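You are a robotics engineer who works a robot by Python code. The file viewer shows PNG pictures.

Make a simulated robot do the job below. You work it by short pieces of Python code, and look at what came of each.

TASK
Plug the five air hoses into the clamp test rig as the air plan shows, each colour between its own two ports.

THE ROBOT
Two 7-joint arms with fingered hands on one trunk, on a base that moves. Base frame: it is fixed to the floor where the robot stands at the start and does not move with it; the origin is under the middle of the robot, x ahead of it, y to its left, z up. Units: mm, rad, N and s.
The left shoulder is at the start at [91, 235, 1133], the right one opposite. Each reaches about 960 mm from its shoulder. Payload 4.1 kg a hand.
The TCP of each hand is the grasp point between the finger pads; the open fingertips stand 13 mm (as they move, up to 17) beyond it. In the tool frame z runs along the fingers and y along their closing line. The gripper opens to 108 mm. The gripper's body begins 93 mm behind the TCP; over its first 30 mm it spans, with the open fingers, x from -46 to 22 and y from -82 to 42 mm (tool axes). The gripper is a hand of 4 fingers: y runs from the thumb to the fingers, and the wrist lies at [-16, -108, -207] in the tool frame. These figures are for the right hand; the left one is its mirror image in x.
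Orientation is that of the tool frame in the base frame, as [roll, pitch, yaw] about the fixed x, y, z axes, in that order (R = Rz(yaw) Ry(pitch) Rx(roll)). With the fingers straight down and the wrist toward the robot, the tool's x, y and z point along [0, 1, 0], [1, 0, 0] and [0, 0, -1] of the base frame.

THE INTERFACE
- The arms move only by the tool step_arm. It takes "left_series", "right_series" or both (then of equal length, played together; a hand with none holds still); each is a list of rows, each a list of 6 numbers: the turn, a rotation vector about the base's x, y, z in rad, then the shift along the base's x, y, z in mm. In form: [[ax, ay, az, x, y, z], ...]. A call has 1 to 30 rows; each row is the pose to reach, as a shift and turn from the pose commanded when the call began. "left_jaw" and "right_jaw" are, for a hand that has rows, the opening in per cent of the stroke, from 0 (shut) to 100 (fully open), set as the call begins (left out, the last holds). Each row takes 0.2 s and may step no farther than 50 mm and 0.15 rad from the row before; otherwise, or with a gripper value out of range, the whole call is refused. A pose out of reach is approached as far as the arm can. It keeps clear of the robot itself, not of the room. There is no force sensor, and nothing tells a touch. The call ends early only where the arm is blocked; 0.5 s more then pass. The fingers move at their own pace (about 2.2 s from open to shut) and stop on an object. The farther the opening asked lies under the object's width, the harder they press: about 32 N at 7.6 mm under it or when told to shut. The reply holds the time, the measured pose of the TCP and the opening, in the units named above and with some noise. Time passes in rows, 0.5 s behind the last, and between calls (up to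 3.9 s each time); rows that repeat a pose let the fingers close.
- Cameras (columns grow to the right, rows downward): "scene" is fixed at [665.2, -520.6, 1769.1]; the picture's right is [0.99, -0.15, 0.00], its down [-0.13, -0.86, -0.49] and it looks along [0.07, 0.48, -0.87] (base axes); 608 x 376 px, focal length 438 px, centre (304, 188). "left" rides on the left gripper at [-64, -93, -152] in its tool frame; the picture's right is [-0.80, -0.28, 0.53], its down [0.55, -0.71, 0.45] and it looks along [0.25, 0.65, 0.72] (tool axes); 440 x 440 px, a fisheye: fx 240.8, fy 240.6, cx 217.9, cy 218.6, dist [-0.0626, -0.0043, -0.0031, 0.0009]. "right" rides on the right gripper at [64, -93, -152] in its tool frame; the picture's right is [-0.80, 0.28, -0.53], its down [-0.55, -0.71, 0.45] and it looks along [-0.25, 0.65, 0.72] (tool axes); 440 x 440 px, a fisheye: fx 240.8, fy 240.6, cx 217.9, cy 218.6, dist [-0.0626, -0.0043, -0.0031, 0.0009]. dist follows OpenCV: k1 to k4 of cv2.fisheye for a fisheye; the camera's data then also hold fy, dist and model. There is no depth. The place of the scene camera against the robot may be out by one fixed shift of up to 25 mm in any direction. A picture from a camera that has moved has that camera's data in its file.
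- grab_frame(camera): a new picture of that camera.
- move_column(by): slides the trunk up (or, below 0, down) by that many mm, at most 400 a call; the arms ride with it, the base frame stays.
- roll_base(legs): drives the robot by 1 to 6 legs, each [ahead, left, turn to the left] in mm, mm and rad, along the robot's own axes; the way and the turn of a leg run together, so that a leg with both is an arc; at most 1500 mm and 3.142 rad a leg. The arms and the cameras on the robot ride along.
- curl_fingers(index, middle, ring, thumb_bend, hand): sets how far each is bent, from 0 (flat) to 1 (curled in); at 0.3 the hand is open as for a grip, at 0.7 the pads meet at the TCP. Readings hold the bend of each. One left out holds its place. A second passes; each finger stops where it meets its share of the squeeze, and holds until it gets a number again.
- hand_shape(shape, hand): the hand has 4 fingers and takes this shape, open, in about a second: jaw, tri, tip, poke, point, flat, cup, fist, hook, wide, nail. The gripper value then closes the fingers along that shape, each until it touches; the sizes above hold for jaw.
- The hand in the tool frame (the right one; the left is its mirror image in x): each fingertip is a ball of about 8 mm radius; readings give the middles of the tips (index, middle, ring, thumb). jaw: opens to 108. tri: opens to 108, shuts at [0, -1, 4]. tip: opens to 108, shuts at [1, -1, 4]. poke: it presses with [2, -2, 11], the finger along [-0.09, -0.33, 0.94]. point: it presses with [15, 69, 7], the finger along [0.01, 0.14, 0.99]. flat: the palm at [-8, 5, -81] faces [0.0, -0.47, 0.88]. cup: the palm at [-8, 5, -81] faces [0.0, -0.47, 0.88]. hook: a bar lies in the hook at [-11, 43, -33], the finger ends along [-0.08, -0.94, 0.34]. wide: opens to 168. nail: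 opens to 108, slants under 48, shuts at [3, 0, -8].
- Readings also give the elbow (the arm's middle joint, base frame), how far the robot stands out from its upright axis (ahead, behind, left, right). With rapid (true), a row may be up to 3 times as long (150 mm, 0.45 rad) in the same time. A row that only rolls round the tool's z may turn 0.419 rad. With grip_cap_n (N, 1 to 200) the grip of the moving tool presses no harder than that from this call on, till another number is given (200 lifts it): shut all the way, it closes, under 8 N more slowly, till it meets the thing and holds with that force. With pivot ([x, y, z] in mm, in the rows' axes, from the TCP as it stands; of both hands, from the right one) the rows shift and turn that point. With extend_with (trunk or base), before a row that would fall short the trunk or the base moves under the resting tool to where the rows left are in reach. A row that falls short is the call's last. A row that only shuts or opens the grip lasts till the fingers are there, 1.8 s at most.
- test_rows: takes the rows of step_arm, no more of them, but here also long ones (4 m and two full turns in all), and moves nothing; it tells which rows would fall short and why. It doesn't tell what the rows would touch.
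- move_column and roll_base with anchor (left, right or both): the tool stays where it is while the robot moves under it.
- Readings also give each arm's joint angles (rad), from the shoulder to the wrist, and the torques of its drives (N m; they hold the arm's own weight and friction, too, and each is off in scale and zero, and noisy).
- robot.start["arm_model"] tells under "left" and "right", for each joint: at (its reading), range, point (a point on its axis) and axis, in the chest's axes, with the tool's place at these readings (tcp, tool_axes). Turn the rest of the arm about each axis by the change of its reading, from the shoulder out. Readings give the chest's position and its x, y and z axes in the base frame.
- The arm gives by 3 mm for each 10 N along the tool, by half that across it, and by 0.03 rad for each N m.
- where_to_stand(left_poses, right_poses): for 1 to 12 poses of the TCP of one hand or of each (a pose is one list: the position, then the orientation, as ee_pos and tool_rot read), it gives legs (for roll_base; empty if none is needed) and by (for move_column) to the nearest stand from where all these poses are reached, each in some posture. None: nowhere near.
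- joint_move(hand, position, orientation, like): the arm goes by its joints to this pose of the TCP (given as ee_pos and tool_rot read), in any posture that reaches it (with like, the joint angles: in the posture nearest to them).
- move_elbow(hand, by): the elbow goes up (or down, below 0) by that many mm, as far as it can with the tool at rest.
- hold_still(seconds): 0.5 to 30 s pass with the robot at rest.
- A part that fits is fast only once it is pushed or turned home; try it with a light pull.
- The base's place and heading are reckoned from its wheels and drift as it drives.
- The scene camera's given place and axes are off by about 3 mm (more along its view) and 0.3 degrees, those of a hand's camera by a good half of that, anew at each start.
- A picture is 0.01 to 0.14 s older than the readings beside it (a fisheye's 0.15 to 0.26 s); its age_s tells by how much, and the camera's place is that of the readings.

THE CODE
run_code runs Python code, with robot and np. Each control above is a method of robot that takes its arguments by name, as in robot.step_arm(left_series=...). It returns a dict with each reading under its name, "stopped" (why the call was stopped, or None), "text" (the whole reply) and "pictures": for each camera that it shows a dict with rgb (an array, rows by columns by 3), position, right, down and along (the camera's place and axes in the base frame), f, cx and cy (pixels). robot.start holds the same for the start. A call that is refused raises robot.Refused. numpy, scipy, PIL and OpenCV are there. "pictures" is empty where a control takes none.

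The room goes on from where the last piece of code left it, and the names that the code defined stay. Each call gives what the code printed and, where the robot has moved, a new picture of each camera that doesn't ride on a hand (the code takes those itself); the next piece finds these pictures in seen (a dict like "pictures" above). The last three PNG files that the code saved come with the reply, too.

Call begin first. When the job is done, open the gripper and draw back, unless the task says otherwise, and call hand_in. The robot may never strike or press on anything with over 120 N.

Request:
begin()

```text
The code runs in /workdir/runs/start0.
clock: 0.0
left_ee_pos: [642.3, 201.6, 1125.5]
left_tool_rot: [-3.139, -0.001, 1.571]
left_grip_width: 107.4
left_shape: jaw
left_bend: [0.3, 0.3, 0.3, 0.3]
left_fingertips: [[-8.8, 60.8, 3.7], [9.9, 62.0, 4.2], [28.1, 61.7, 0.0], [7.1, -61.1, 2.3]]
left_joint angles: [1.281, 0.97, -0.623, 2.046, 1.145, -1.841, 1.121]
left_joint torques: [15.36, 5.7, 15.55, 1.43, -1.07, 0.44, 0.25]
left_elbow: [397.3, 469.0, 1139.4]
right_ee_pos: [602.2, -292.0, 1139.2]
right_tool_rot: [-3.14, 0.0, 1.571]
right_grip_width: 107.5
right_shape: jaw
right_bend: [0.3, 0.3, 0.3, 0.3]
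right_fingertips: [[9.6, 61.0, 4.4], [-10.3, 62.5, 4.2], [-27.3, 61.9, 0.2], [-7.2, -60.8, 1.8]]
right_joint angles: [1.285, 1.278, -0.557, 1.747, -1.81, 1.67, -2.463]
right_joint torques: [19.76, 5.8, 9.72, 0.57, 0.36, -0.54, 0.3]
right_elbow: [315.5, -541.8, 1187.6]
trunk travel left (down, up): [-625.0, 315.0]
robot x, y, heading: [-0.7, -0.9, 0.002]
stands out: [725.0, 289.0, 547.0, 621.0]
chest position: [5.6, -0.2, 1118.6]
chest axes: [[1.0, 0.0, -0.0043], [0.0, 1.0, 0.0005], [0.0043, -0.0005, 1.0]]
at 0 s; pictures: scene
```

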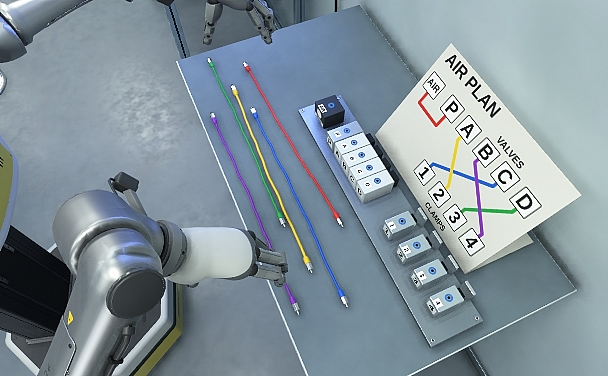

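```python
from PIL import Image
import cv2, json
print({k:v for k,v in robot.start.items() if k not in('pictures','text')})
def save(p,name,s=2,crop=None):
    im=Image.fromarray(np.array(p['rgb']).astype(np.uint8))
    if crop: im=im.crop(crop)
    im=im.resize((int(im.width*s),int(im.height*s)),Image.LANCZOS); im.save(name)
sc=robot.start['pictures']['scene']
print({k:v for k,v in sc.items() if k!='rgb'})
save(sc,'scene.png',3,(160,0,608,376))
r=robot.grab_frame(camera='left'); L=r['pictures']['left']; save(L,'l.png')
r=robot.grab_frame(camera='right'); R_=r['pictures']['right']; save(R_,'r.png')
print({k:v for k,v in L.items() if k!='rgb'})
print(r['text'])
```

```text
{'stopped': None, 'clock': 0.0, 'left_ee_pos': [642.3, 201.6, 1125.5], 'left_tool_rot': [-3.139, -0.001, 1.571], 'left_grip_width': 107.4, 'left_shape': 'jaw', 'left_bend': [0.3, 0.3, 0.3, 0.3], 'left_fingertips': [[-8.8, 60.8, 3.7], [9.9, 62.0, 4.2], [28.1, 61.7, 0.0], [7.1, -61.1, 2.3]], 'left_joint angles': [1.281, 0.97, -0.623, 2.046, 1.145, -1.841, 1.121], 'left_joint torques': [15.36, 5.7, 15.55, 1.43, -1.07, 0.44, 0.25], 'left_elbow': [397.3, 469.0, 1139.4], 'right_ee_pos': [602.2, -292.0, 1139.2], 'right_tool_rot': [-3.14, 0.0, 1.571], 'right_grip_width': 107.5, 'right_shape': 'jaw', 'right_bend': [0.3, 0.3, 0.3, 0.3], 'right_fingertips': [[9.6, 61.0, 4.4], [-10.3, 62.5, 4.2], [-27.3, 61.9, 0.2], [-7.2, -60.8, 1.8]], 'right_joint angles': [1.285, 1.278, -0.557, 1.747, -1.81, 1.67, -2.463], 'right_joint torques': [19.76, 5.8, 9.72, 0.57, 0.36, -0.54, 0.3], 'right_elbow': [315.5, -541.8, 1187.6], 'trunk travel left (down, up)': [-625.0, 315.0], 'robot x, y, heading': [-0.7, -0.9, 0.002], 'stands out': [725.0, 289.0, 547.0, 621.0], 'chest position': [5.6, -0.2, 1118.6], 'chest axes': [[1.0, 0.0, -0.0043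], [0.0, 1.0, 0.0005], [0.0043, -0.0005, 1.0]], 'arm_model': {'left': {'at': [1.2816, 0.97128, -0.62308, 2.04553, 1.14441, -1.84167, 1.12033], 'range': [[-1.15192, 2.96706], [-0.40143, 2.56563], [-2.56563, 2.56563], [0.03491, 2.51327], [-2.86234, 2.86234], [-2.00713, 2.00713], [-3.00197, 3.00197]], 'point': [[65.2, 166.2, 0.5], [86.0, 235.2, 15.4], [172.2, 311.0, 12.4], [391.6, 467.9, 21.4], [439.0, 385.6, 77.4], [523.9, 219.3, 218.1], [557.3, 219.3, 174.4]], 'axis': [[0.0013, -0.9555, -0.2951], [0.2813, -0.2828, 0.917], [-0.7507, -0.6601, 0.0266], [0.3213, -0.4, -0.8584], [-0.1703, 0.8672, -0.4679], [-0.7153, -0.4354, -0.5466], [-0.6075, 0.0007, 0.7943]], 'slides': [False, False, False, False, False, False, False], 'tcp': [633.5, 203.0, 11.9], 'tool_axes': [[0.0004, 1.0, -0.0005], [1.0, -0.0004, 0.0071], [0.0071, -0.0006, -1.0]]}, 'right': {'at': [1.28491, 1.27723, -0.55693, 1.74655, -1.80903, 1.67115, -2.46179], 'range': [[-1.15192, 2.96706], [-0.40143, 2.56563], [-2.56563, 2.56563], [0.03491, 2.51327], [-2.86234, 2.86234], [-2.00713, 2.00713], [-3.00197, 3.00197]], 'point': [[65.2, -165.1, 0.7], [86.0, -234.1, 15.7], [147.6, -330.4, 26.8], [312.1, -539.8, 71.0], [390.8, -497.0, 135.2], [482.5, -305.8, 233.6], [515.9, -305.8, 189.9]], 'axis': [[-0.0013, -0.9552, 0.296], [-0.2781, -0.2839, -0.9176], [0.5363, -0.8385, 0.0969], [-0.5295, -0.2448, 0.8122], [0.5533, 0.6261, 0.5494], [-0.4998, 0.7772, -0.3822], [0.6076, 0.0001, -0.7943]], 'slides': [False, False, False, False, False, False, False], 'tcp': [592.2, -289.6, 27.4], 'tool_axes': [[-0.0007, 1.0, -0.0004], [1.0, 0.0007, 0.0072], [0.0072, -0.0003, -1.0]]}}}
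{'position': array([ 665.2, -520.6, 1769.1]), 'right': array([ 0.9889, -0.1483,  0.    ]), 'down': array([-0.1293, -0.8626, -0.4892]), 'along': array([ 0.0725,  0.4837, -0.8722]), 'f': 437.9, 'cx': 304.0, 'cy': 188.0, 'age_s': 0.106}
{'position': array([ 550.8,  138. , 1276.5]), 'right': array([-0.2851, -0.7977, -0.5315]), 'down': array([-0.7064,  0.5496, -0.446 ]), 'along': array([ 0.6479,  0.2483, -0.7202]), 'f': 240.8, 'cx': 217.9, 'cy': 218.6, 'fy': 240.6, 'dist': array([-0.0626, -0.0043, -0.0031,  0.0009]), 'model': 'fisheye', 'age_s': 0.206}
taken
at 0 s; pictures: scene.png, l.png, r.png
```

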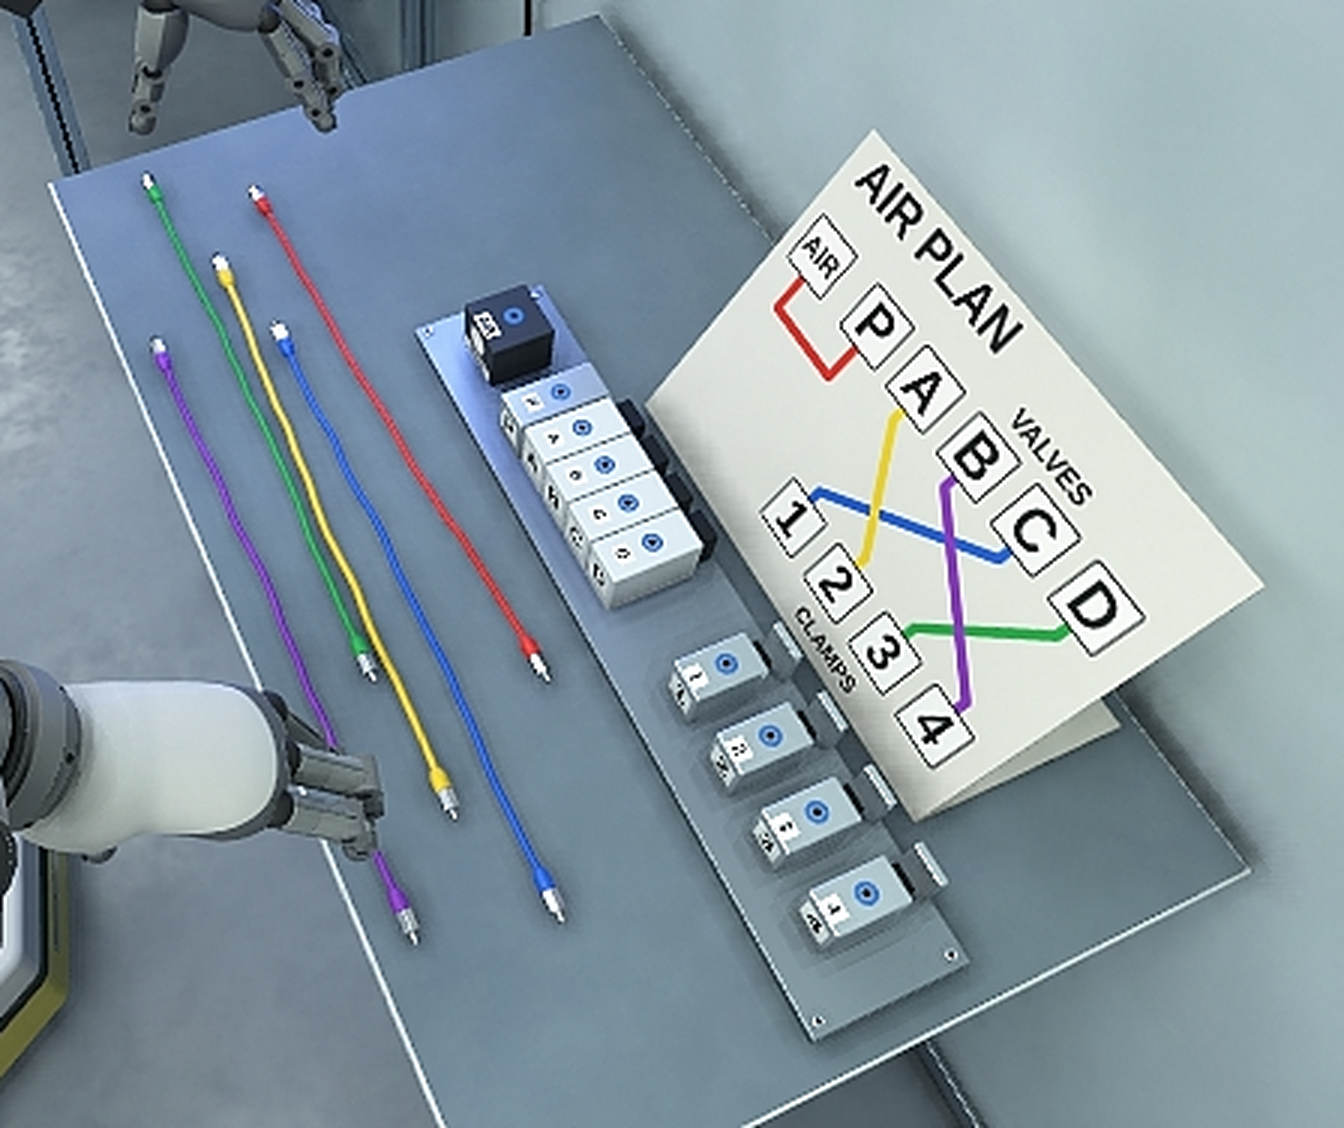

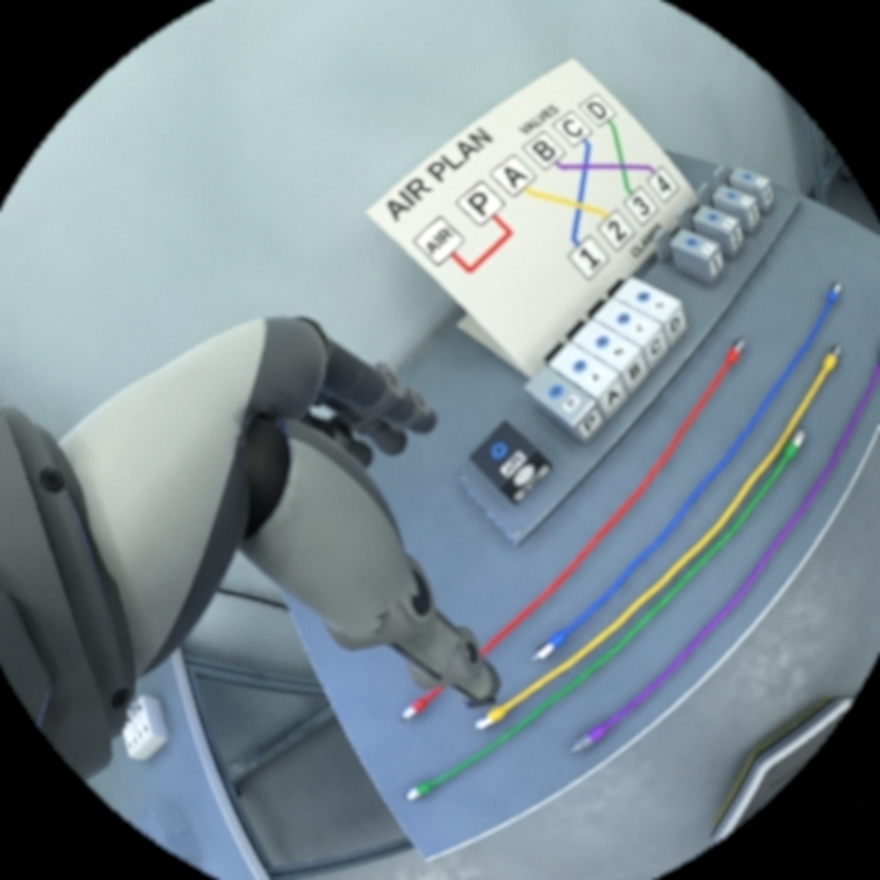

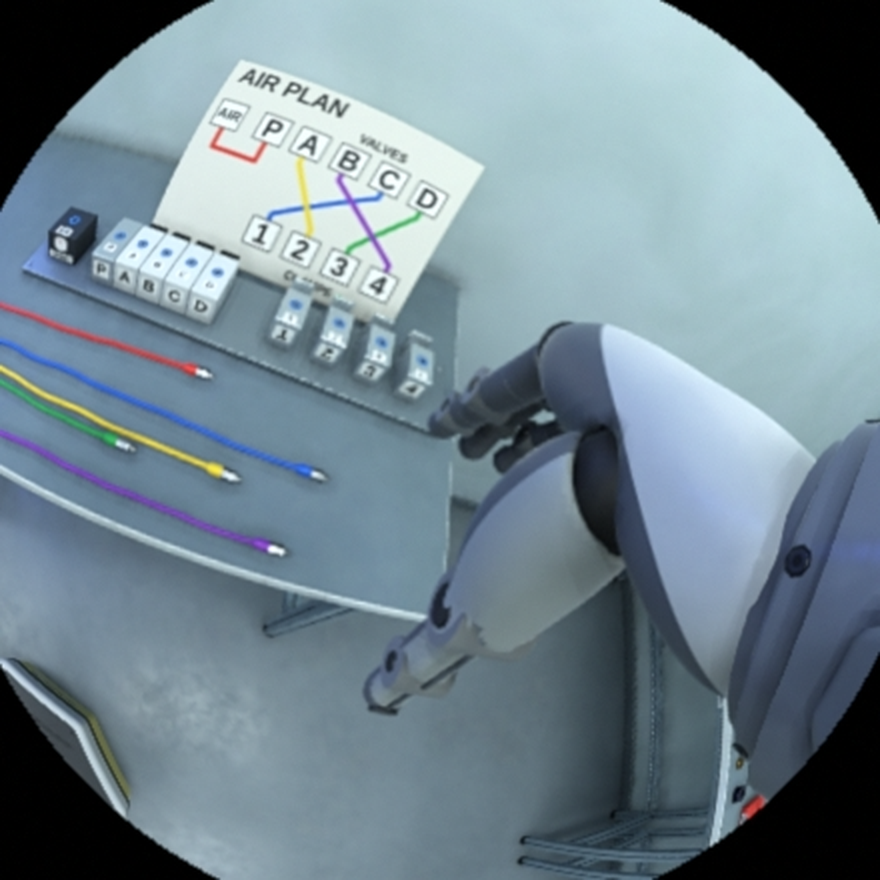

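```python
from scipy.spatial.transform import Rotation as Rot
from scipy.optimize import least_squares
def ray(p,u,v):
    if p.get('model')=='fisheye':
        x=(u-p['cx'])/p['f']; y=(v-p['cy'])/p['fy']; td=np.hypot(x,y); k=p['dist']; t=td
        for _ in range(20):
            t=td/(1+k[0]*t**2+k[1]*t**4+k[2]*t**6+k[3]*t**8)
        s=np.sin(t)/max(td,1e-9); d=np.array([x*s,y*s,np.cos(t)])
    else:
        d=np.array([(u-p['cx'])/p['f'],(v-p['cy'])/p['f'],1.]); d/=np.linalg.norm(d)
    return np.array(p['position'],float), d[0]*np.array(p['right'])+d[1]*np.array(p['down'])+d[2]*np.array(p['along'])
def proj(p,X):
    d=np.array(X,float)-p['position']; x=d@p['right'];y=d@p['down'];z=d@p['along']
    if p.get('model')=='fisheye':
        r=np.hypot(x,y); t=np.arctan2(r,z); k=p['dist']; td=t*(1+k[0]*t**2+k[1]*t**4+k[2]*t**6+k[3]*t**8)
        return np.array([p['cx']+p['f']*td*x/r,p['cy']+p['fy']*td*y/r])
    return np.array([p['cx']+p['f']*x/z,p['cy']+p['f']*y/z])
def tri(obs):
    A=np.zeros((3,3));b=np.zeros(3);rs=[]
    for p,u,v in obs:
        o,d=ray(p,u,v);M=np.eye(3)-np.outer(d,d);A+=M;b+=M@o;rs.append((o,M))
    X=np.linalg.solve(A,b)
    return X,[round(float(np.linalg.norm(M@(X-o))),1) for o,M in rs]
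def onz(p,u,v,z):
    o,d=ray(p,u,v); return o+d*(z-o[2])/d[2]
np.set_printoptions(precision=1,suppress=True)
def S(x,y): return (sc,160+(x+.5)/3-.5,(y+.5)/3-.5)
def H(p,x,y,s=2): return (p,(x+.5)/s-.5,(y+.5)/s-.5)
pts={'AIR':[(514,316),(499,450),(74,219)],'P':[(560,391),(556,392),(120,236)],'A':[(582,428),(580,366),(143,244)],'B':[(605,465),(602,342),(166,253)],'C':[(627,503),(624,318),(191,262)],'D':[(652,542),(643,297),(218,272)],
'1':[(726,663),(700,246),(296,305)],'2':[(770,735),(719,221),(339,324)],'3':[(817,811),(737,199),(381,343)],'4':[(866,892),(752,181),(422,361)],
'red2':[(541,666),(738,347),(204,373)],'blue2':[(553,903),(837,290),(317,475)],'yel2':[(448,800),(834,352),(231,475)],'grn2':[(367,666),(798,439),(126,445)]}
for k,(a,b,c) in pts.items():
    print(k,tri([S(*a),H(L,*b),H(R_,*c)]),tri([H(L,*b),H(R_,*c)]))
for k,(a,b) in {'red1':[(255,193),(409,713)],'blue1':[(279,330),(544,652)],'yel1':[(221,263),(484,722)],'grn1':[(149,182),(414,794)],'pur1':[(158,346),(582,744)]}.items():
    print(k,tri([S(*a),H(L,*b)]))
print('pur2',tri([S(407,923),H(R_,277,550)]))
```

```text
AIR (array([849.5, 217.3, 867.1]), [1.6, 3.2, 2.5]) (array([853.2, 219.3, 863.2]), [2.4, 2.4])
P (array([874.4, 132.2, 863.9]), [2.1, 2.8, 3.0]) (array([879.1, 133.3, 858.9]), [2.1, 2.1])
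A (array([885.6,  93.1, 863.5]), [1.9, 3.0, 2.4]) (array([890.1,  94. , 859.3]), [1.9, 1.9])
B (array([897. ,  55.6, 861.9]), [1.6, 3.2, 1.9]) (array([900.3,  56.2, 859.3]), [2.2, 2.2])
C (array([906.5,  16.3, 863.6]), [1.8, 3.0, 1.3]) (array([909.3,  16.8, 861.7]), [2.0, 2.0])
D (array([919. , -21.7, 861.7]), [2.0, 2.6, 1.1]) (array([922.7, -21.4, 859. ]), [1.2, 1.2])
1 (array([ 945.3, -135.5,  861.1]), [3.0, 5.3, 2.6]) (array([ 940. , -134.9,  864.5]), [3.4, 3.4])
2 (array([ 964.4, -195.5,  858.3]), [2.0, 4.0, 2.4]) (array([ 959.8, -194.3,  861.5]), [2.7, 2.7])
3 (array([ 981.9, -256.7,  857.3]), [2.3, 4.3, 2.7]) (array([ 975.6, -254.1,  861.9]), [2.6, 2.6])
4 (array([1000.1, -317.8,  855.3]), [1.8, 5.0, 3.8]) (array([ 994. , -314.6,  859.9]), [3.8, 3.8])
red2 (array([821.3, -89. , 803.4]), [3.6, 3.3, 0.9]) (array([825.1, -88.8, 800.4]), [0.9, 0.9])
blue2 (array([ 793.4, -277.6,  802.3]), [3.6, 1.6, 2.4]) (array([ 793.6, -275.4,  804.7]), [0.3, 0.3])
yel2 (array([ 730.8, -190. ,  804.4]), [4.7, 4.3, 0.9]) (array([ 734.7, -190.5,  800.9]), [1.4, 1.4])
grn2 (array([683.9, -69.2, 803.8]), [5.1, 4.1, 2.0]) (array([688. , -69.2, 799.2]), [0.9, 0.9])
red1 (array([636.2, 431.6, 838.9]), [3.7, 3.7])
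blue1 (array([643.6, 272.8, 821.8]), [3.4, 3.4])
yel1 (array([597.7, 356.2, 828.5]), [4.2, 4.2])
grn1 (array([538.1, 455.5, 844.1]), [5.0, 5.0])
pur1 (array([533.9, 275.4, 815. ]), [5.2, 5.2])
pur2 (array([ 684. , -277.4,  804.9]), [2.6, 2.6])
at 0 s; pictures: none, as the robot has not moved
```

```python
for k,a in {'FL':(50,183),'F':(440,1125),'BL':(598,15),'BR':(1249,872),'R':(745,1126),'signBL':(648,404),'signBR':(918,820),'signback':(1119,725),'plFL':(415,328),'plFR':(815,1040),'plBR':(968,963)}.items():
    print(k,onz(*S(*a),797))
print(tri([S(874,129),H(L,366,212),H(R_,240,60)]),tri([S(1264,585),H(L,574,58),H(R_,484,166)]))
for k,a in {'red1':(255,193),'blue1':(279,330),'yel1':(221,263),'grn1':(149,182),'pur1':(158,346)}.items(): print(k,onz(*S(*a),803))
for k,a in {'red1':(409,713),'blue1':(544,652),'yel1':(484,722),'grn1':(414,794),'pur1':(582,744)}.items(): print(k,onz(*H(L,*a),803))
save(sc,'a.png',10,(290,200,370,330))
```

```text
FL [427.9 515.2 797. ]
F [ 685.6 -417.   797. ]
BL [1030.6  682.8  797. ]
BR [1312.1 -333.4  797. ]
R [ 891.9 -448.6  797. ]
signBL [964.6 155.8 797. ]
signBR [1079.8 -257.8  797. ]
signback [1263.1 -206.4  797. ]
plFL [767.2 274.7 797. ]
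plFR [ 955.5 -401.4  797. ]
plBR [1080.6 -366.3  797. ]
(array([1105.6,  187.9, 1066.1]), [3.5, 2.1, 3.2]) (array([1221.4, -217.8, 1063.9]), [1.8, 2.5, 3.0])
red1 [632.4 464.4 803. ]
blue1 [640.2 286.3 803. ]
yel1 [592.3 377.1 803. ]
grn1 [528.  495.4 803. ]
pur1 [527.2 284.1 803. ]
red1 [646.4 459.1 803. ]
blue1 [650.7 280.1 803. ]
yel1 [604.4 371.  803. ]
grn1 [541.7 488.9 803. ]
pur1 [538.6 280.3 803. ]
at 0 s; pictures: a.png
```

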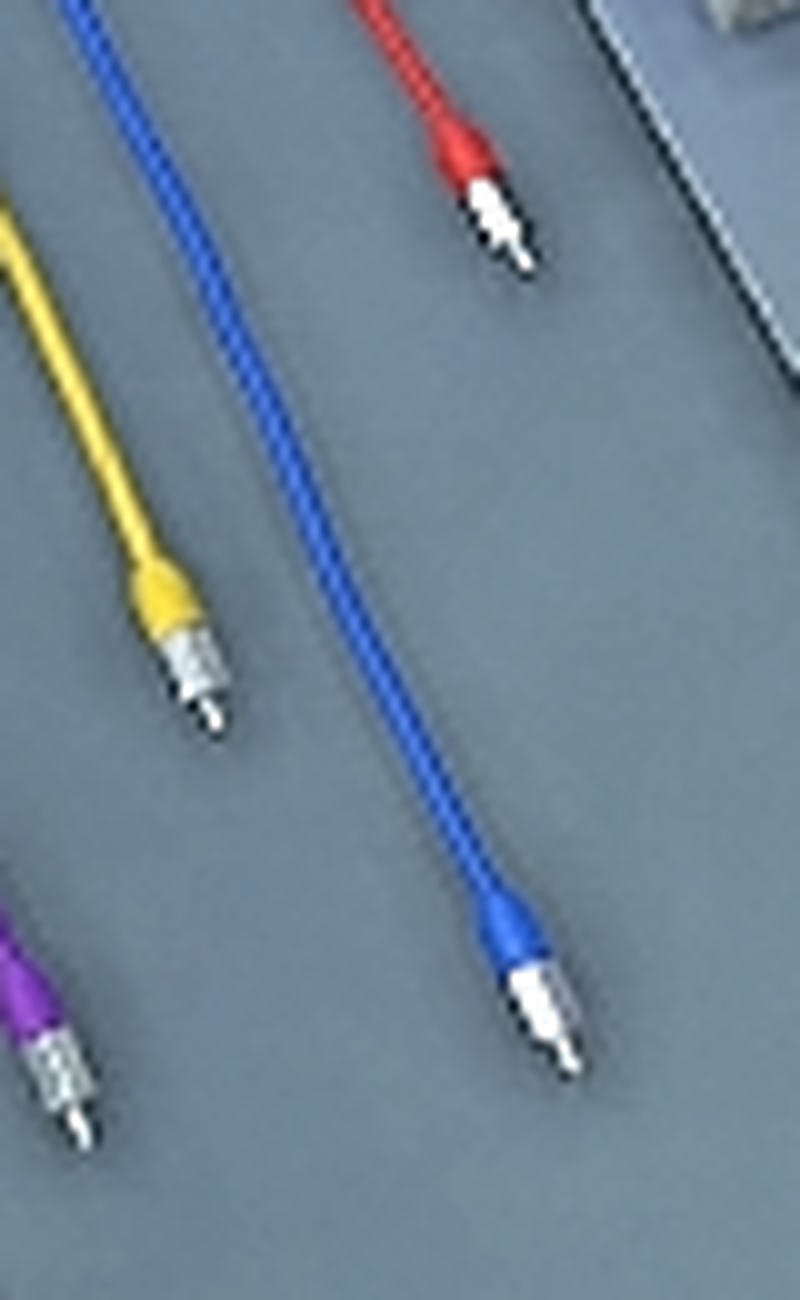

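```python
TH=np.radians(15.5); U=np.array([np.cos(TH),np.sin(TH),0]); V=np.array([-np.sin(TH),np.cos(TH),0]); Z=np.array([0,0,1.]); TF=np.c_[U,V,Z]
def uv(X): return TF.T@np.array(X,float)
def xy(a): return TF@np.array(a,float)
for k,a,z in [('leg1',(523,842),0),('leg2',(523,861),0),('leg3',(614,815),0),('edge',(722,700),797),('edge2',(712,835),797),('btn',(742,763),820),('ownleg',(268,630),0),('base',(128,808),100),('base',(10,660),100),('base',(70,700),100)]:
    print(k,uv(onz(*H(R_,*a),z)))
for k,a,z in [('edge',(180,655),797),('edge2',(265,870),797)]:
    print(k,uv(onz(*H(L,*a),z)))
for a in [(183,330),(160,376),(183,290)]: print(uv(onz(sc,*a,100)))
def Rm(e): return Rot.from_euler('xyz',e).as_matrix()
def eul(R): return Rot.from_matrix(R).as_euler('xyz')
print(robot.where_to_stand(right_poses=[list(xy([877,-573,885]))+list(eul(np.c_[-Z,V,U]))]))
```

```text
leg1 [ -100.1 -1567.4     0. ]
leg2 [ -197.  -1578.2     0. ]
leg3 [  -99.1 -2101.6     0. ]
edge [  410.  -1455.2   797. ]
edge2 [   16.2 -1467.7   797. ]
btn [  208.9 -1559.6   820. ]
ownleg [ 613.3 -620.2    0. ]
base [  -4.8 -280.8  100. ]
base [266.7  71.  100. ]
base [ 246.4 -118.7  100. ]
edge [1122.4  717.3  797. ]
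edge2 [630.2 710.7 797. ]
[ 229.2 -192.2  100. ]
[ 110.7 -311.4  100. ]
[271.8 -47.  100. ]
solution.py:74: UserWarning: Gimbal lock detected. Setting third angle to zero since it is not possible to uniquely determine all angles.
{'stopped': None, 'text': 'legs: [[225.0, -75.0, 0.0]]\nby: 0.0', 'legs': [[225.0, -75.0, 0.0]], 'by': 0.0, 'pictures': {}}
at 0 s; pictures: scene
```

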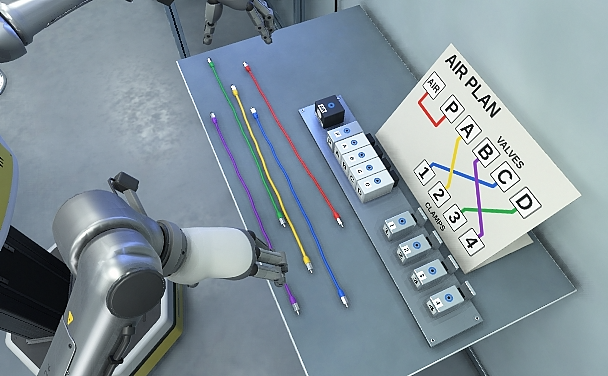

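```python
import warnings; warnings.filterwarnings('ignore')
tgt=xy([160,-230,0]); print(tgt)
st=robot.roll_base(legs=[[float(tgt[0]),float(tgt[1]),0.0],[0,0,float(TH)]]); print(st['text'])
def grab(c):
    r=robot.grab_frame(camera=c); return r['pictures'][c]
L=grab('left');R_=grab('right');save(L,'l.png');save(R_,'r.png')
print(robot.grab_frame(camera='left').keys())
```

```text
[ 215.6 -178.9    0. ]
clock: 3.2
left_ee_pos: [779.4, 190.1, 1124.4]
left_tool_rot: [-3.14, 0.001, 1.823]
left_grip_width: 107.4
left_shape: jaw
left_bend: [0.3, 0.3, 0.3, 0.3]
left_fingertips: [[-8.8, 60.8, 3.7], [9.9, 62.0, 4.2], [28.1, 61.7, 0.0], [7.1, -61.1, 2.3]]
left_joint angles: [1.281, 0.97, -0.623, 2.046, 1.145, -1.841, 1.119]
left_joint torques: [16.31, 5.4, 15.49, 1.32, -1.02, 0.41, 0.19]
left_elbow: [473.9, 383.5, 1140.7]
right_ee_pos: [864.4, -296.6, 1139.3]
right_tool_rot: [-3.14, 0.001, 1.827]
right_grip_width: 107.5
right_shape: jaw
right_bend: [0.3, 0.3, 0.3, 0.3]
right_fingertips: [[9.6, 61.0, 4.4], [-10.3, 62.5, 4.2], [-27.3, 61.9, 0.2], [-7.2, -60.8, 1.8]]
right_joint angles: [1.285, 1.276, -0.557, 1.745, -1.808, 1.672, -2.461]
right_joint torques: [19.66, 5.67, 9.56, 0.61, 0.32, -0.47, 0.31]
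right_elbow: [655.4, -610.5, 1187.4]
trunk travel left (down, up): [-625.0, 315.0]
robot x, y, heading: [206.6, -171.0, 0.255]
stands out: [725.0, 289.0, 547.0, 621.0]
chest position: [214.3, -168.5, 1117.8]
chest axes: [[0.9674, 0.2534, -0.0042], [-0.2534, 0.9674, 0.0], [0.0041, 0.0011, 1.0]]
dict_keys(['stopped', 'text', 'taken', 'pictures'])
at 3 s; pictures: scene, l.png, r.png
```

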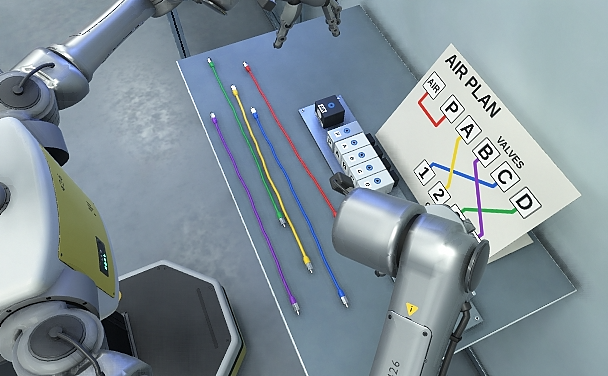

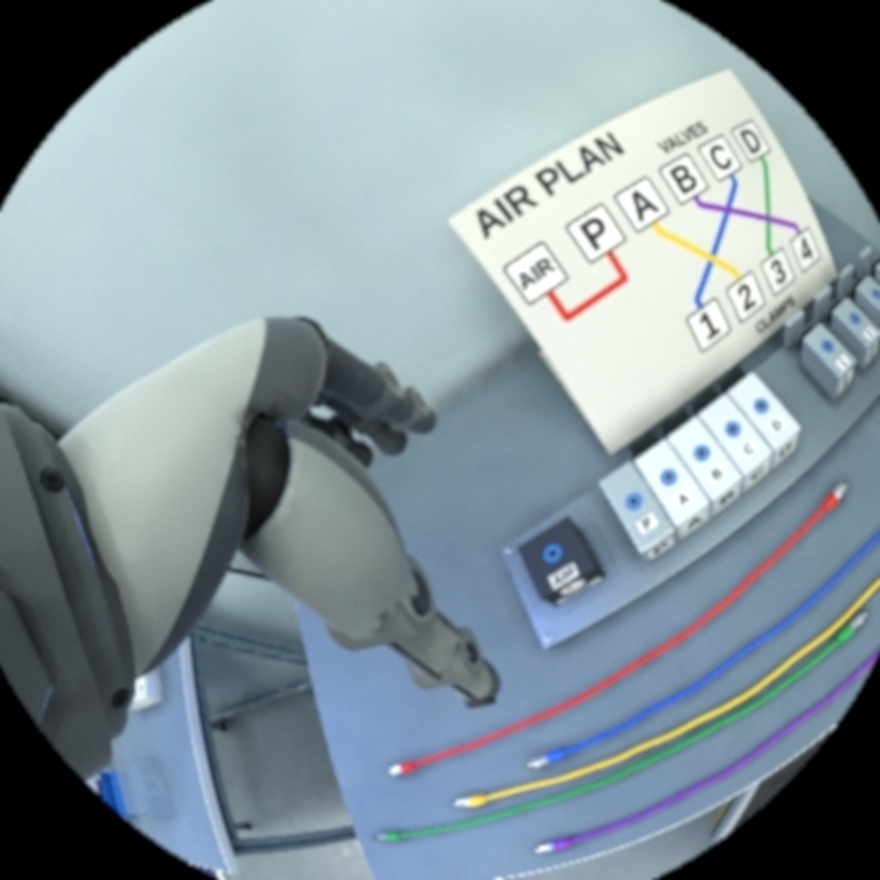

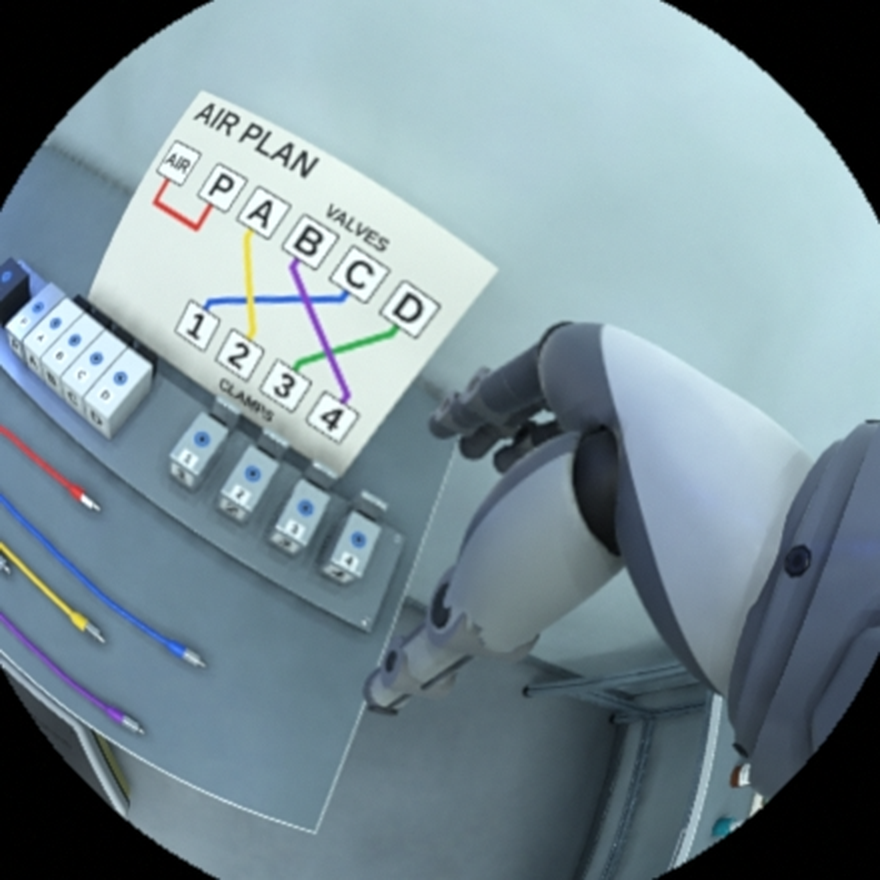

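```python
CMD={}
def meas(h,s=None):
    s=s or st
    return uv(s[h+'_ee_pos']), TF.T@Rm(s[h+'_tool_rot'])
def sync(h=None):
    for k in ([h] if h else ['left','right']): CMD[k]=meas(k)
sync()
def mkrows(h,wps,vmax=40,wmax=0.12,n=None):
    p0,R0=CMD[h]; rows=[]; pa,Ra=p0,R0
    for i,(pb,Rb) in enumerate(wps):
        pb=np.array(pb,float); Rb=Ra if Rb is None else Rb
        rv=Rot.from_matrix(Rb@Ra.T).as_rotvec()
        k=max(1,int(np.ceil(max(np.linalg.norm(pb-pa)/vmax,np.linalg.norm(rv)/wmax)))) if n is None else n
        for j in range(1,k+1):
            rows.append((pa+(pb-pa)*j/k, Rot.from_rotvec(rv*j/k).as_matrix()@Ra))
        pa,Ra=pb,Rb
    return rows
def rel(h,rows):
    p0,R0=CMD[h]
    return [[float(x) for x in list(TF@Rot.from_matrix(R@R0.T).as_rotvec())+list(TF@(p-p0))] for p,R in rows]
def play(rowsd,jaw=None,**kw):
    global st
    n=max(len(r) for r in rowsd.values())
    for h in rowsd: rowsd[h]=rowsd[h]+[rowsd[h][-1]]*(n-len(rowsd[h]))
    for i in range(0,n,30):
        a={h+'_series':rel(h,r[i:i+30]) for h,r in rowsd.items()}
        if jaw is not None and i==0:
            for h in rowsd: a[h+'_jaw']=float(jaw)
        st=robot.step_arm(**a,**kw)
        for h,r in rowsd.items(): CMD[h]=r[i:i+30][-1]
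        if st['stopped']:
            print('STOPPED',st['stopped']); 
            for h in rowsd: sync(h)
            return False
    return True
def go(h,p=None,R=None,jaw=None,vmax=40,wmax=0.12,hold=0,wps=None,**kw):
    if wps is None: wps=[(CMD[h][0] if p is None else p,R)]
    rows=mkrows(h,wps,vmax,wmax); rows+= [rows[-1]]*hold
    return play({h:rows},jaw,**kw)
def rep(h):
    p,R=meas(h); e=Rot.from_matrix(R@CMD[h][1].T).as_rotvec()
    print(h,'p',p,'err',p-CMD[h][0],'roterr(mrad)',e*1000,'w',st[h+'_grip_width'],'q',st[h+'_joint angles'],'elb',uv(st[h+'_elbow']))
def test(h,wps):
    r=robot.test_rows(**{h+'_series':rel(h,[(np.array(p,float),R) for p,R in wps])}); return r['text']
AM=robot.start['arm_model']
def fk(h,q,s=None):
    s=s or st; m=AM[h]; R=np.eye(3); t=np.zeros(3); pts=[]
    for i in range(7):
        a=np.array(m['axis'][i]);a/=np.linalg.norm(a);p=np.array(m['point'][i])
        pts.append(R@p+t)
        Ri=Rot.from_rotvec(a*(q[i]-m['at'][i])).as_matrix(); t=t+R@(p-Ri@p); R=R@Ri
    C=TF.T@np.array(s['chest axes']).T; c=uv(s['chest position'])
    return C@(R@np.array(m['tcp'])+t)+c, C@R@np.array(m['tool_axes']).T, [C@x+c for x in pts]
print(fk('right',st['right_joint angles'])[:2],meas('right'))
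def ik(h,p,R,q0,dz=0):
    rg=np.array(AM[h]['range']); mid=rg.mean(1); half=(rg[:,1]-rg[:,0])/2
    def f(q):
        a,B,_=fk(h,q); return np.r_[(a+[0,0,dz]-p),200*Rot.from_matrix(B@R.T).as_rotvec(),1.0*((q-mid)/half)**3]
    s=least_squares(f,np.clip(q0,rg[:,0]+.01,rg[:,1]-.01),bounds=(rg[:,0],rg[:,1]),max_nfev=60)
    return s.x,np.linalg.norm(s.fun[:6]),np.min(np.minimum(s.x-rg[:,0],rg[:,1]-s.x))
def Rz(a): return Rot.from_rotvec([0,0,np.radians(a)]).as_matrix()
def Rx(a): return Rot.from_rotvec([np.radians(a),0,0]).as_matrix()
def Ry(a): return Rot.from_rotvec([0,np.radians(a),0]).as_matrix()
RD=np.array([[0,1,0],[1,0,0],[0,0,-1.]])
def Rins(sx,yaw,al):
    # sx=+1: tool +x is down ; z heading yaw (deg from u), pitched down by al
    x=np.array([0,0,-1.])*sx; z=np.array([1.,0,0]); return Rz(yaw)@Ry(al)@np.c_[x,np.cross(z,x),z]
np.set_printoptions(precision=2,suppress=True)
rng=np.random.default_rng(0)
for h,sx in [('right',1),('right',-1)]:
  for yaw in (0,40,80):
    for v in (-220,-500):
        best=[]
        for t in range(5):
            rg=np.array(AM[h]['range']); q0=np.array(st[h+'_joint angles']) if t==0 else rng.uniform(rg[:,0],rg[:,1])
            q,e,m=ik(h,np.array([877,v,890]),Rins(sx,yaw,20),q0)
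            if e<2: best.append((round(m,2),t,q))
        best.sort(key=lambda x:-x[0]); print(h,sx,yaw,v,best[:1],[b for b in best if b[1]==0])
```

```text
(array([ 749.7, -517.4, 1142.6]), array([[ 0.,  1.,  0.],
       [ 1., -0.,  0.],
       [ 0.,  0., -1.]])) (array([ 753.7, -516.8, 1139.3]), array([[ 0.,  1., -0.],
       [ 1., -0., -0.],
       [-0., -0., -1.]]))
right 1 0 -220 [(np.float64(0.36), 1, array([ 0.6 ,  0.3 , -0.36,  1.7 , -2.5 ,  0.79,  1.72]))] []
right 1 0 -500 [(np.float64(0.94), 1, array([ 0.42,  0.86, -0.31,  1.58, -1.52,  0.56,  1.08]))] []
right 1 40 -220 [(np.float64(1.1), 3, array([ 0.95,  0.7 , -1.06,  1.31, -0.65,  0.65,  0.34]))] []
right 1 40 -500 [(np.float64(0.77), 1, array([ 0.74,  0.93, -0.72,  1.04, -0.62,  1.24,  0.15]))] []
right 1 80 -220 [(np.float64(0.11), 1, array([ 1.23,  0.26, -0.31,  0.54,  1.89, -1.87, -2.89]))] []
right 1 80 -500 [] []
right -1 0 -220 [(np.float64(0.29), 4, array([ 1.77,  0.12, -1.96,  1.26, -2.26,  1.72,  0.5 ]))] [(np.float64(0.28), 0, array([ 1.77,  0.12, -1.95,  1.27, -2.27,  1.73,  0.49]))]
right -1 0 -500 [(np.float64(0.57), 3, array([ 0.42,  0.21, -0.39,  1.71, -0.79, -1.39,  2.43]))] [(np.float64(0.3), 0, array([ 1.72,  0.72, -2.11,  1.76, -2.56,  1.59,  0.61]))]
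right -1 40 -220 [(np.float64(0.06), 0, array([ 1.84,  0.4 , -2.11,  1.75, -2.8 ,  1.31,  0.59]))] [(np.float64(0.06), 0, array([ 1.84,  0.4 , -2.11,  1.75, -2.8 ,  1.31,  0.59]))]
right -1 40 -500 [(np.float64(0.09), 0, array([ 0.29,  0.53,  0.05,  1.84, -2.77,  0.82, -1.59]))] [(np.float64(0.09), 0, array([ 0.29,  0.53,  0.05,  1.84, -2.77,  0.82, -1.59]))]
right -1 80 -220 [(np.float64(0.73), 0, array([ 0.8 ,  0.67, -0.76,  1.49, -2.13,  0.37, -1.78]))] [(np.float64(0.73), 0, array([ 0.8 ,  0.67, -0.76,  1.49, -2.13,  0.37, -1.78]))]
right -1 80 -500 [(np.float64(0.83), 1, array([ 0.96,  1.26, -1.4 ,  1.68,  1.07,  0.23,  1.68]))] [(np.float64(0.12), 0, array([ 0.45,  0.63, -0.  ,  1.26, -1.48,  0.9 , -2.88]))]
at 3 s; pictures: none, as the robot has not moved
```

```python
def T(p):
    q=dict(p)
    for k in ('position','right','down','along'): q[k]=uv(p[k])
    return q
def grab(c):
    return T(robot.grab_frame(camera=c)['pictures'][c])
L=T(L);R_=T(R_);sc0=sc;sc=T(sc0)
print(test('right',[([720,-517,1000],RD),([720,-540,900],RD)]))
go('right',wps=[([720,-517,1000],RD),([720,-540,900],RD)]);rep('right')
R2=grab('right');save(R2,'r.png',3)
```

```text
every row is in reach
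right fingertips at the last pose, as now bent (base frame): [[893.0, -304.0, 898.0], [899.0, -322.0, 897.0], [904.0, -339.0, 901.0], [780.0, -352.0, 899.0]]
right p [ 717.3  -541.79  901.6 ] err [-2.7  -1.79  1.6 ] roterr(mrad) [2.   1.6  2.68] w 107.5 q [0.768, 1.375, -0.63, 2.033, -2.054, 1.232, -2.309] elb [ 388.51 -809.46 1099.6 ]
at 6 s; pictures: scene, r.png
```

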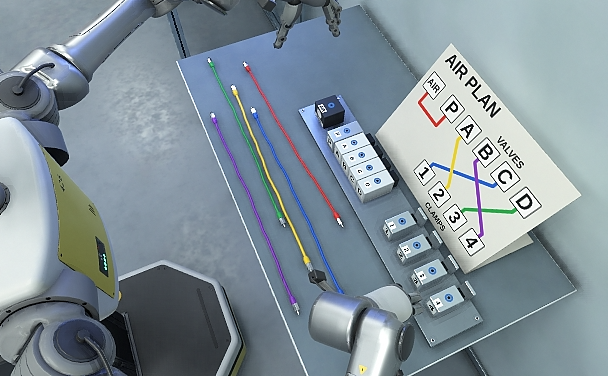

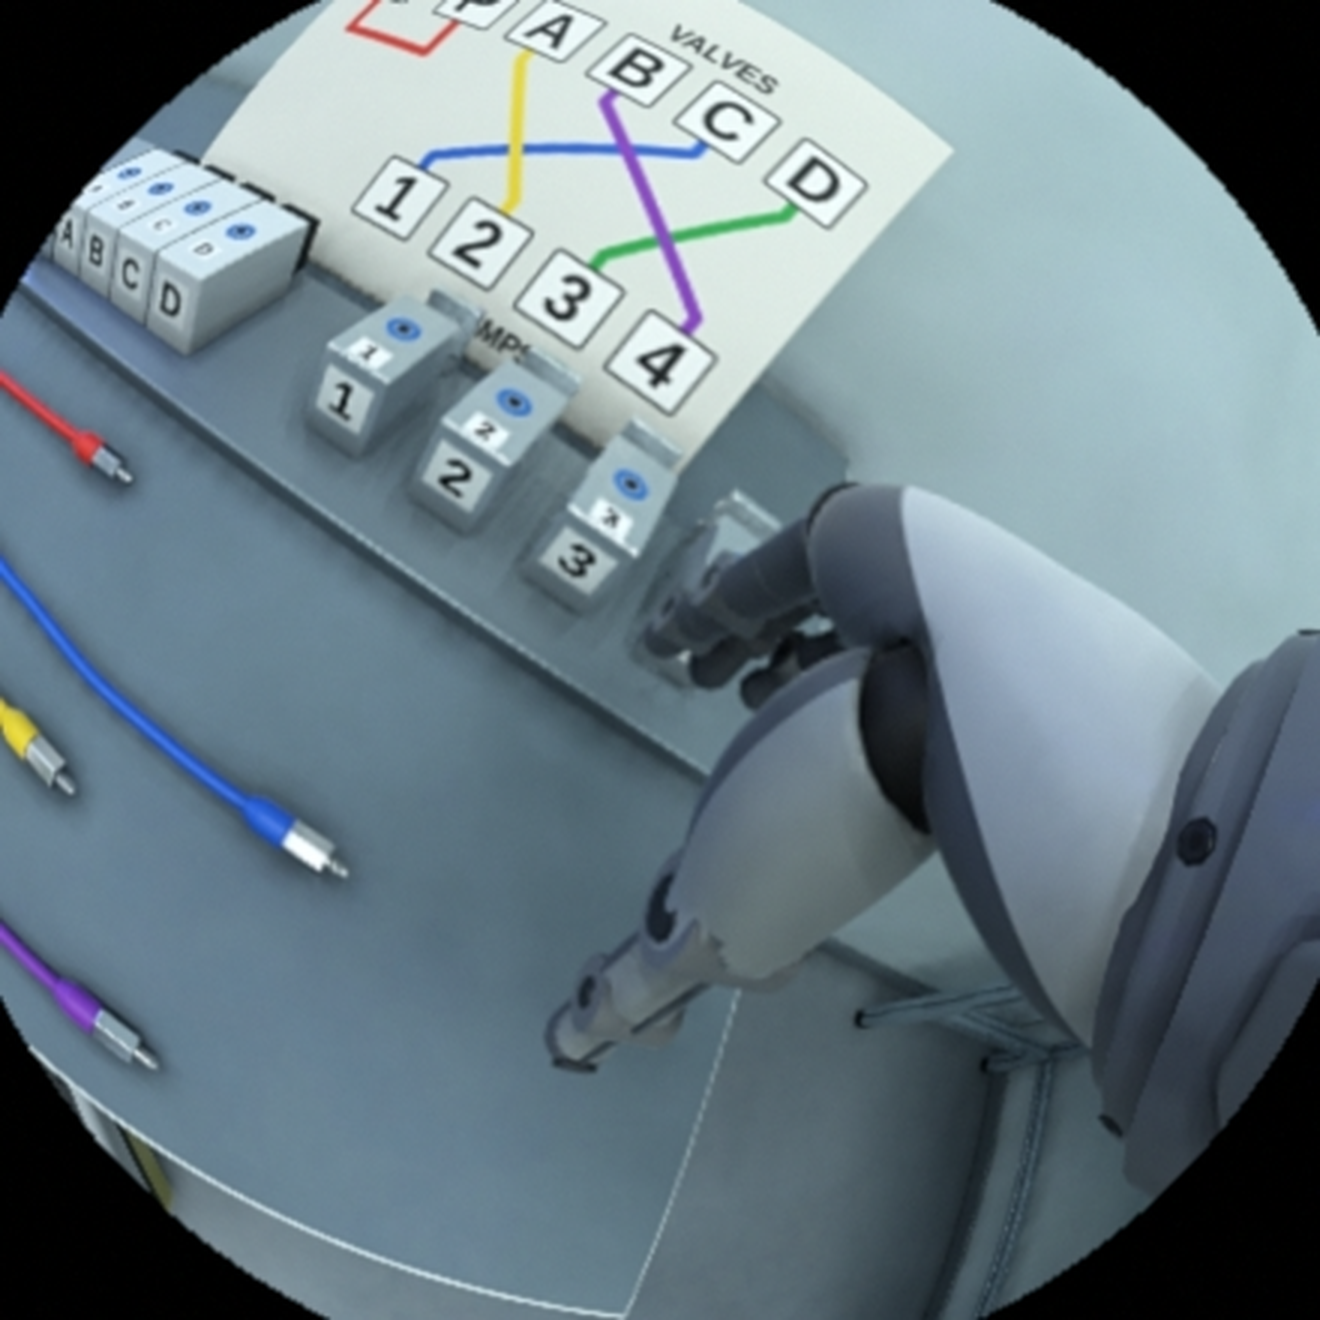

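```python
def projN(p,X):
    d=np.asarray(X,float)-p['position']; x=d@p['right'];y=d@p['down'];z=d@p['along']
    if p.get('model')=='fisheye':
        r=np.hypot(x,y)+1e-12; t=np.arctan2(r,z); k=p['dist']; td=t*(1+k[0]*t**2+k[1]*t**4+k[2]*t**6+k[3]*t**8)
        return p['cx']+p['f']*td*x/r,p['cy']+p['fy']*td*y/r
    return p['cx']+p['f']*x/z,p['cy']+p['f']*y/z
def plane(p,c,ex,ey,w,h,s):
    # picture of the plane through c; ex right, ey down; w,h in mm; s px per mm
    a=(np.arange(int(w*s))-w*s/2)/s; b=(np.arange(int(h*s))-h*s/2)/s
    X=np.array(c,float)+a[None,:,None]*np.array(ex,float)+b[:,None,None]*np.array(ey,float)
    mx,my=projN(p,X)
    return cv2.remap(np.asarray(p['rgb']).astype(np.uint8),mx.astype(np.float32),my.astype(np.float32),cv2.INTER_CUBIC)
def top(p,c,w,h,s,grid=10):
    im=plane(p,c,[0,-1,0],[-1,0,0],w,h,s).copy()
    if grid:
        for v in np.arange(np.ceil((c[1]-w/2)/grid)*grid,c[1]+w/2,grid):
            x=int(round((c[1]-v+w/2)*s)); cv2.line(im,(x,0),(x,8),(255,255,0),1); 
            if grid*s>=38 or int(v/grid)%2==0: cv2.putText(im,'%d'%v,(x-16,20),0,0.38,(255,255,0),1,cv2.LINE_AA)
            for u in np.arange(np.ceil((c[0]-h/2)/grid)*grid,c[0]+h/2,grid):
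                y=int(round((c[0]-u+h/2)*s)); im[max(y-1,0):y+1,max(x-1,0):x+1]=(255,255,0)
        for u in np.arange(np.ceil((c[0]-h/2)/grid)*grid,c[0]+h/2,grid):
            y=int(round((c[0]-u+h/2)*s)); cv2.putText(im,'%d'%u,(0,y+4),0,0.38,(255,255,0),1,cv2.LINE_AA)
    return im
def out(im,n): Image.fromarray(im).save(n)
def grabn(c,n=4):
    ps=[grab(c) for _ in range(n)]; q=dict(ps[0])
    q['rgb']=np.round(np.mean([np.asarray(p['rgb'],float) for p in ps],0)).astype(np.uint8)
    for k in ('position','right','down','along'): q[k]=np.mean([p[k] for p in ps],0)
    q['sd']=np.std([p['position'] for p in ps],0)
    return q
R2=grabn('right');print(R2['sd'],R2['position'])
for k,a,b in [('blue',(186,656),(308,848)),('pur',(132,723),(115,1037)),('yel',(92,629),(44,762)),('red',(88,501),(108,461)),('1',(202,440),(403,328)),('2',(253,474),(514,402)),('3',(305,508),(631,484)),('D',(121,378),(241,231))]:
    print(k,tri([H(R_,*a),H(R2,*b,3)]))
out(top(R2,[650,-470,805],120,160,7),'a.png')
out(top(R2,[877,-450,860],200,120,5),'b.png')
```

```text
[0. 0. 0.] [ 624.36 -476.17 1054.1 ]
blue (array([ 684.03, -468.66,  805.14]), [2.4, 2.4])
pur (array([ 585.75, -443.51,  823.74]), [1.4, 1.4])
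yel (array([ 647.99, -368.15,  801.53]), [1.4, 1.4])
red (array([ 759.27, -299.18,  809.44]), [0.7, 0.7])
1 (array([ 870.69, -377.3 ,  864.16]), [1.0, 1.0])
2 (array([ 872.27, -439.65,  862.38]), [0.9, 0.9])
3 (array([ 871.22, -502.05,  863.11]), [0.5, 0.5])
D (array([ 873.18, -262.34,  862.37]), [1.1, 1.1])
at 6 s; pictures: a.png, b.png
```

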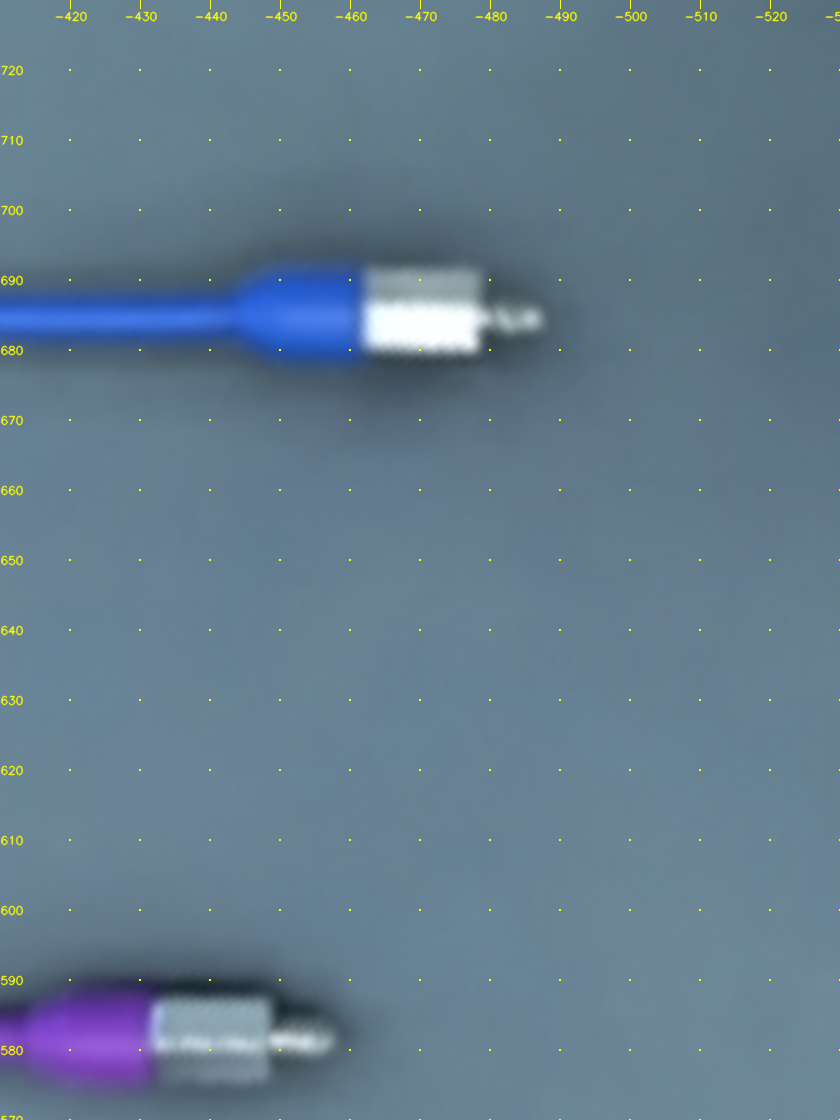

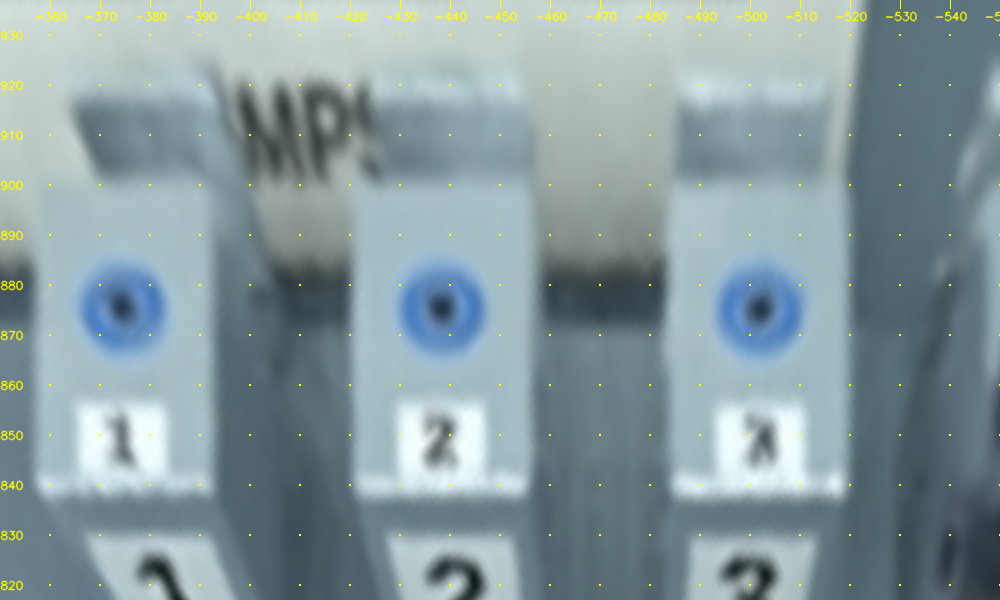

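```python
def view(p,c,w,s,up=(0,0,1),h=None):
    c=np.array(c,float); d=c-p['position']; d/=np.linalg.norm(d); ex=np.cross(d,up); ex/=np.linalg.norm(ex); ey=np.cross(d,ex)
    return plane(p,c,ex,ey,w,h or w,s)
go('right',[720,-400,1000],RD);rep('right')
print(test('left',[([720,-170,1000],Rx(-45)@Rz(-40)@RD)]))
ims=[]
for sh in ['jaw','tri','tip','nail']:
    st=robot.hand_shape(shape=sh,hand='right')
    go('right',jaw=12,hold=8)
    print(sh,st['right_grip_width'],st['right_fingertips'],st['right_bend'])
    p=grab('right'); ims.append(view(p,meas('right')[0]+[0,0,15],110,4.5))
out(np.vstack([np.hstack(ims[:2]),np.hstack(ims[2:])]),'a.png')
```

```text
right p [ 718.19 -399.77 1001.7 ] err [-1.81  0.23  1.7 ] roterr(mrad) [2.   1.6  2.68] w 107.5 q [1.18, 1.052, -0.682, 2.056, -2.042, 1.684, -2.073] elb [ 519.22 -722.43 1119.5 ]
every row is in reach
left fingertips at the last pose, as now bent (base frame): [[787.0, 5.0, 1030.0], [797.0, 18.0, 1021.0], [805.0, 33.0, 1014.0], [689.0, 46.0, 968.0]]
jaw 12.6 [[8.0, 12.3, 4.8], [-10.2, 14.2, 3.0], [-26.3, 15.2, 0.0], [-0.7, -15.1, 3.5]] [0.65, 0.65, 0.65, 0.65]
tri 14.2 [[9.2, 14.4, 3.9], [-8.6, 13.3, 4.3], [-27.1, -7.9, -59.8], [0.4, -15.2, 2.7]] [0.66, 0.66, 0.95, 0.65]
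tip 12.6 [[1.4, 13.4, 4.5], [-9.2, -4.2, -51.2], [-26.4, -7.7, -59.1], [-0.5, -14.6, 2.8]] [0.65, 0.93, 0.95, 0.66]
nail 12.2 [[3.6, 14.0, -5.7], [-8.4, -4.6, -51.1], [-26.4, -7.8, -58.9], [0.6, -16.1, -8.9]] [0.72, 0.93, 0.95, 0.29]
at 26 s; pictures: scene, a.png
```

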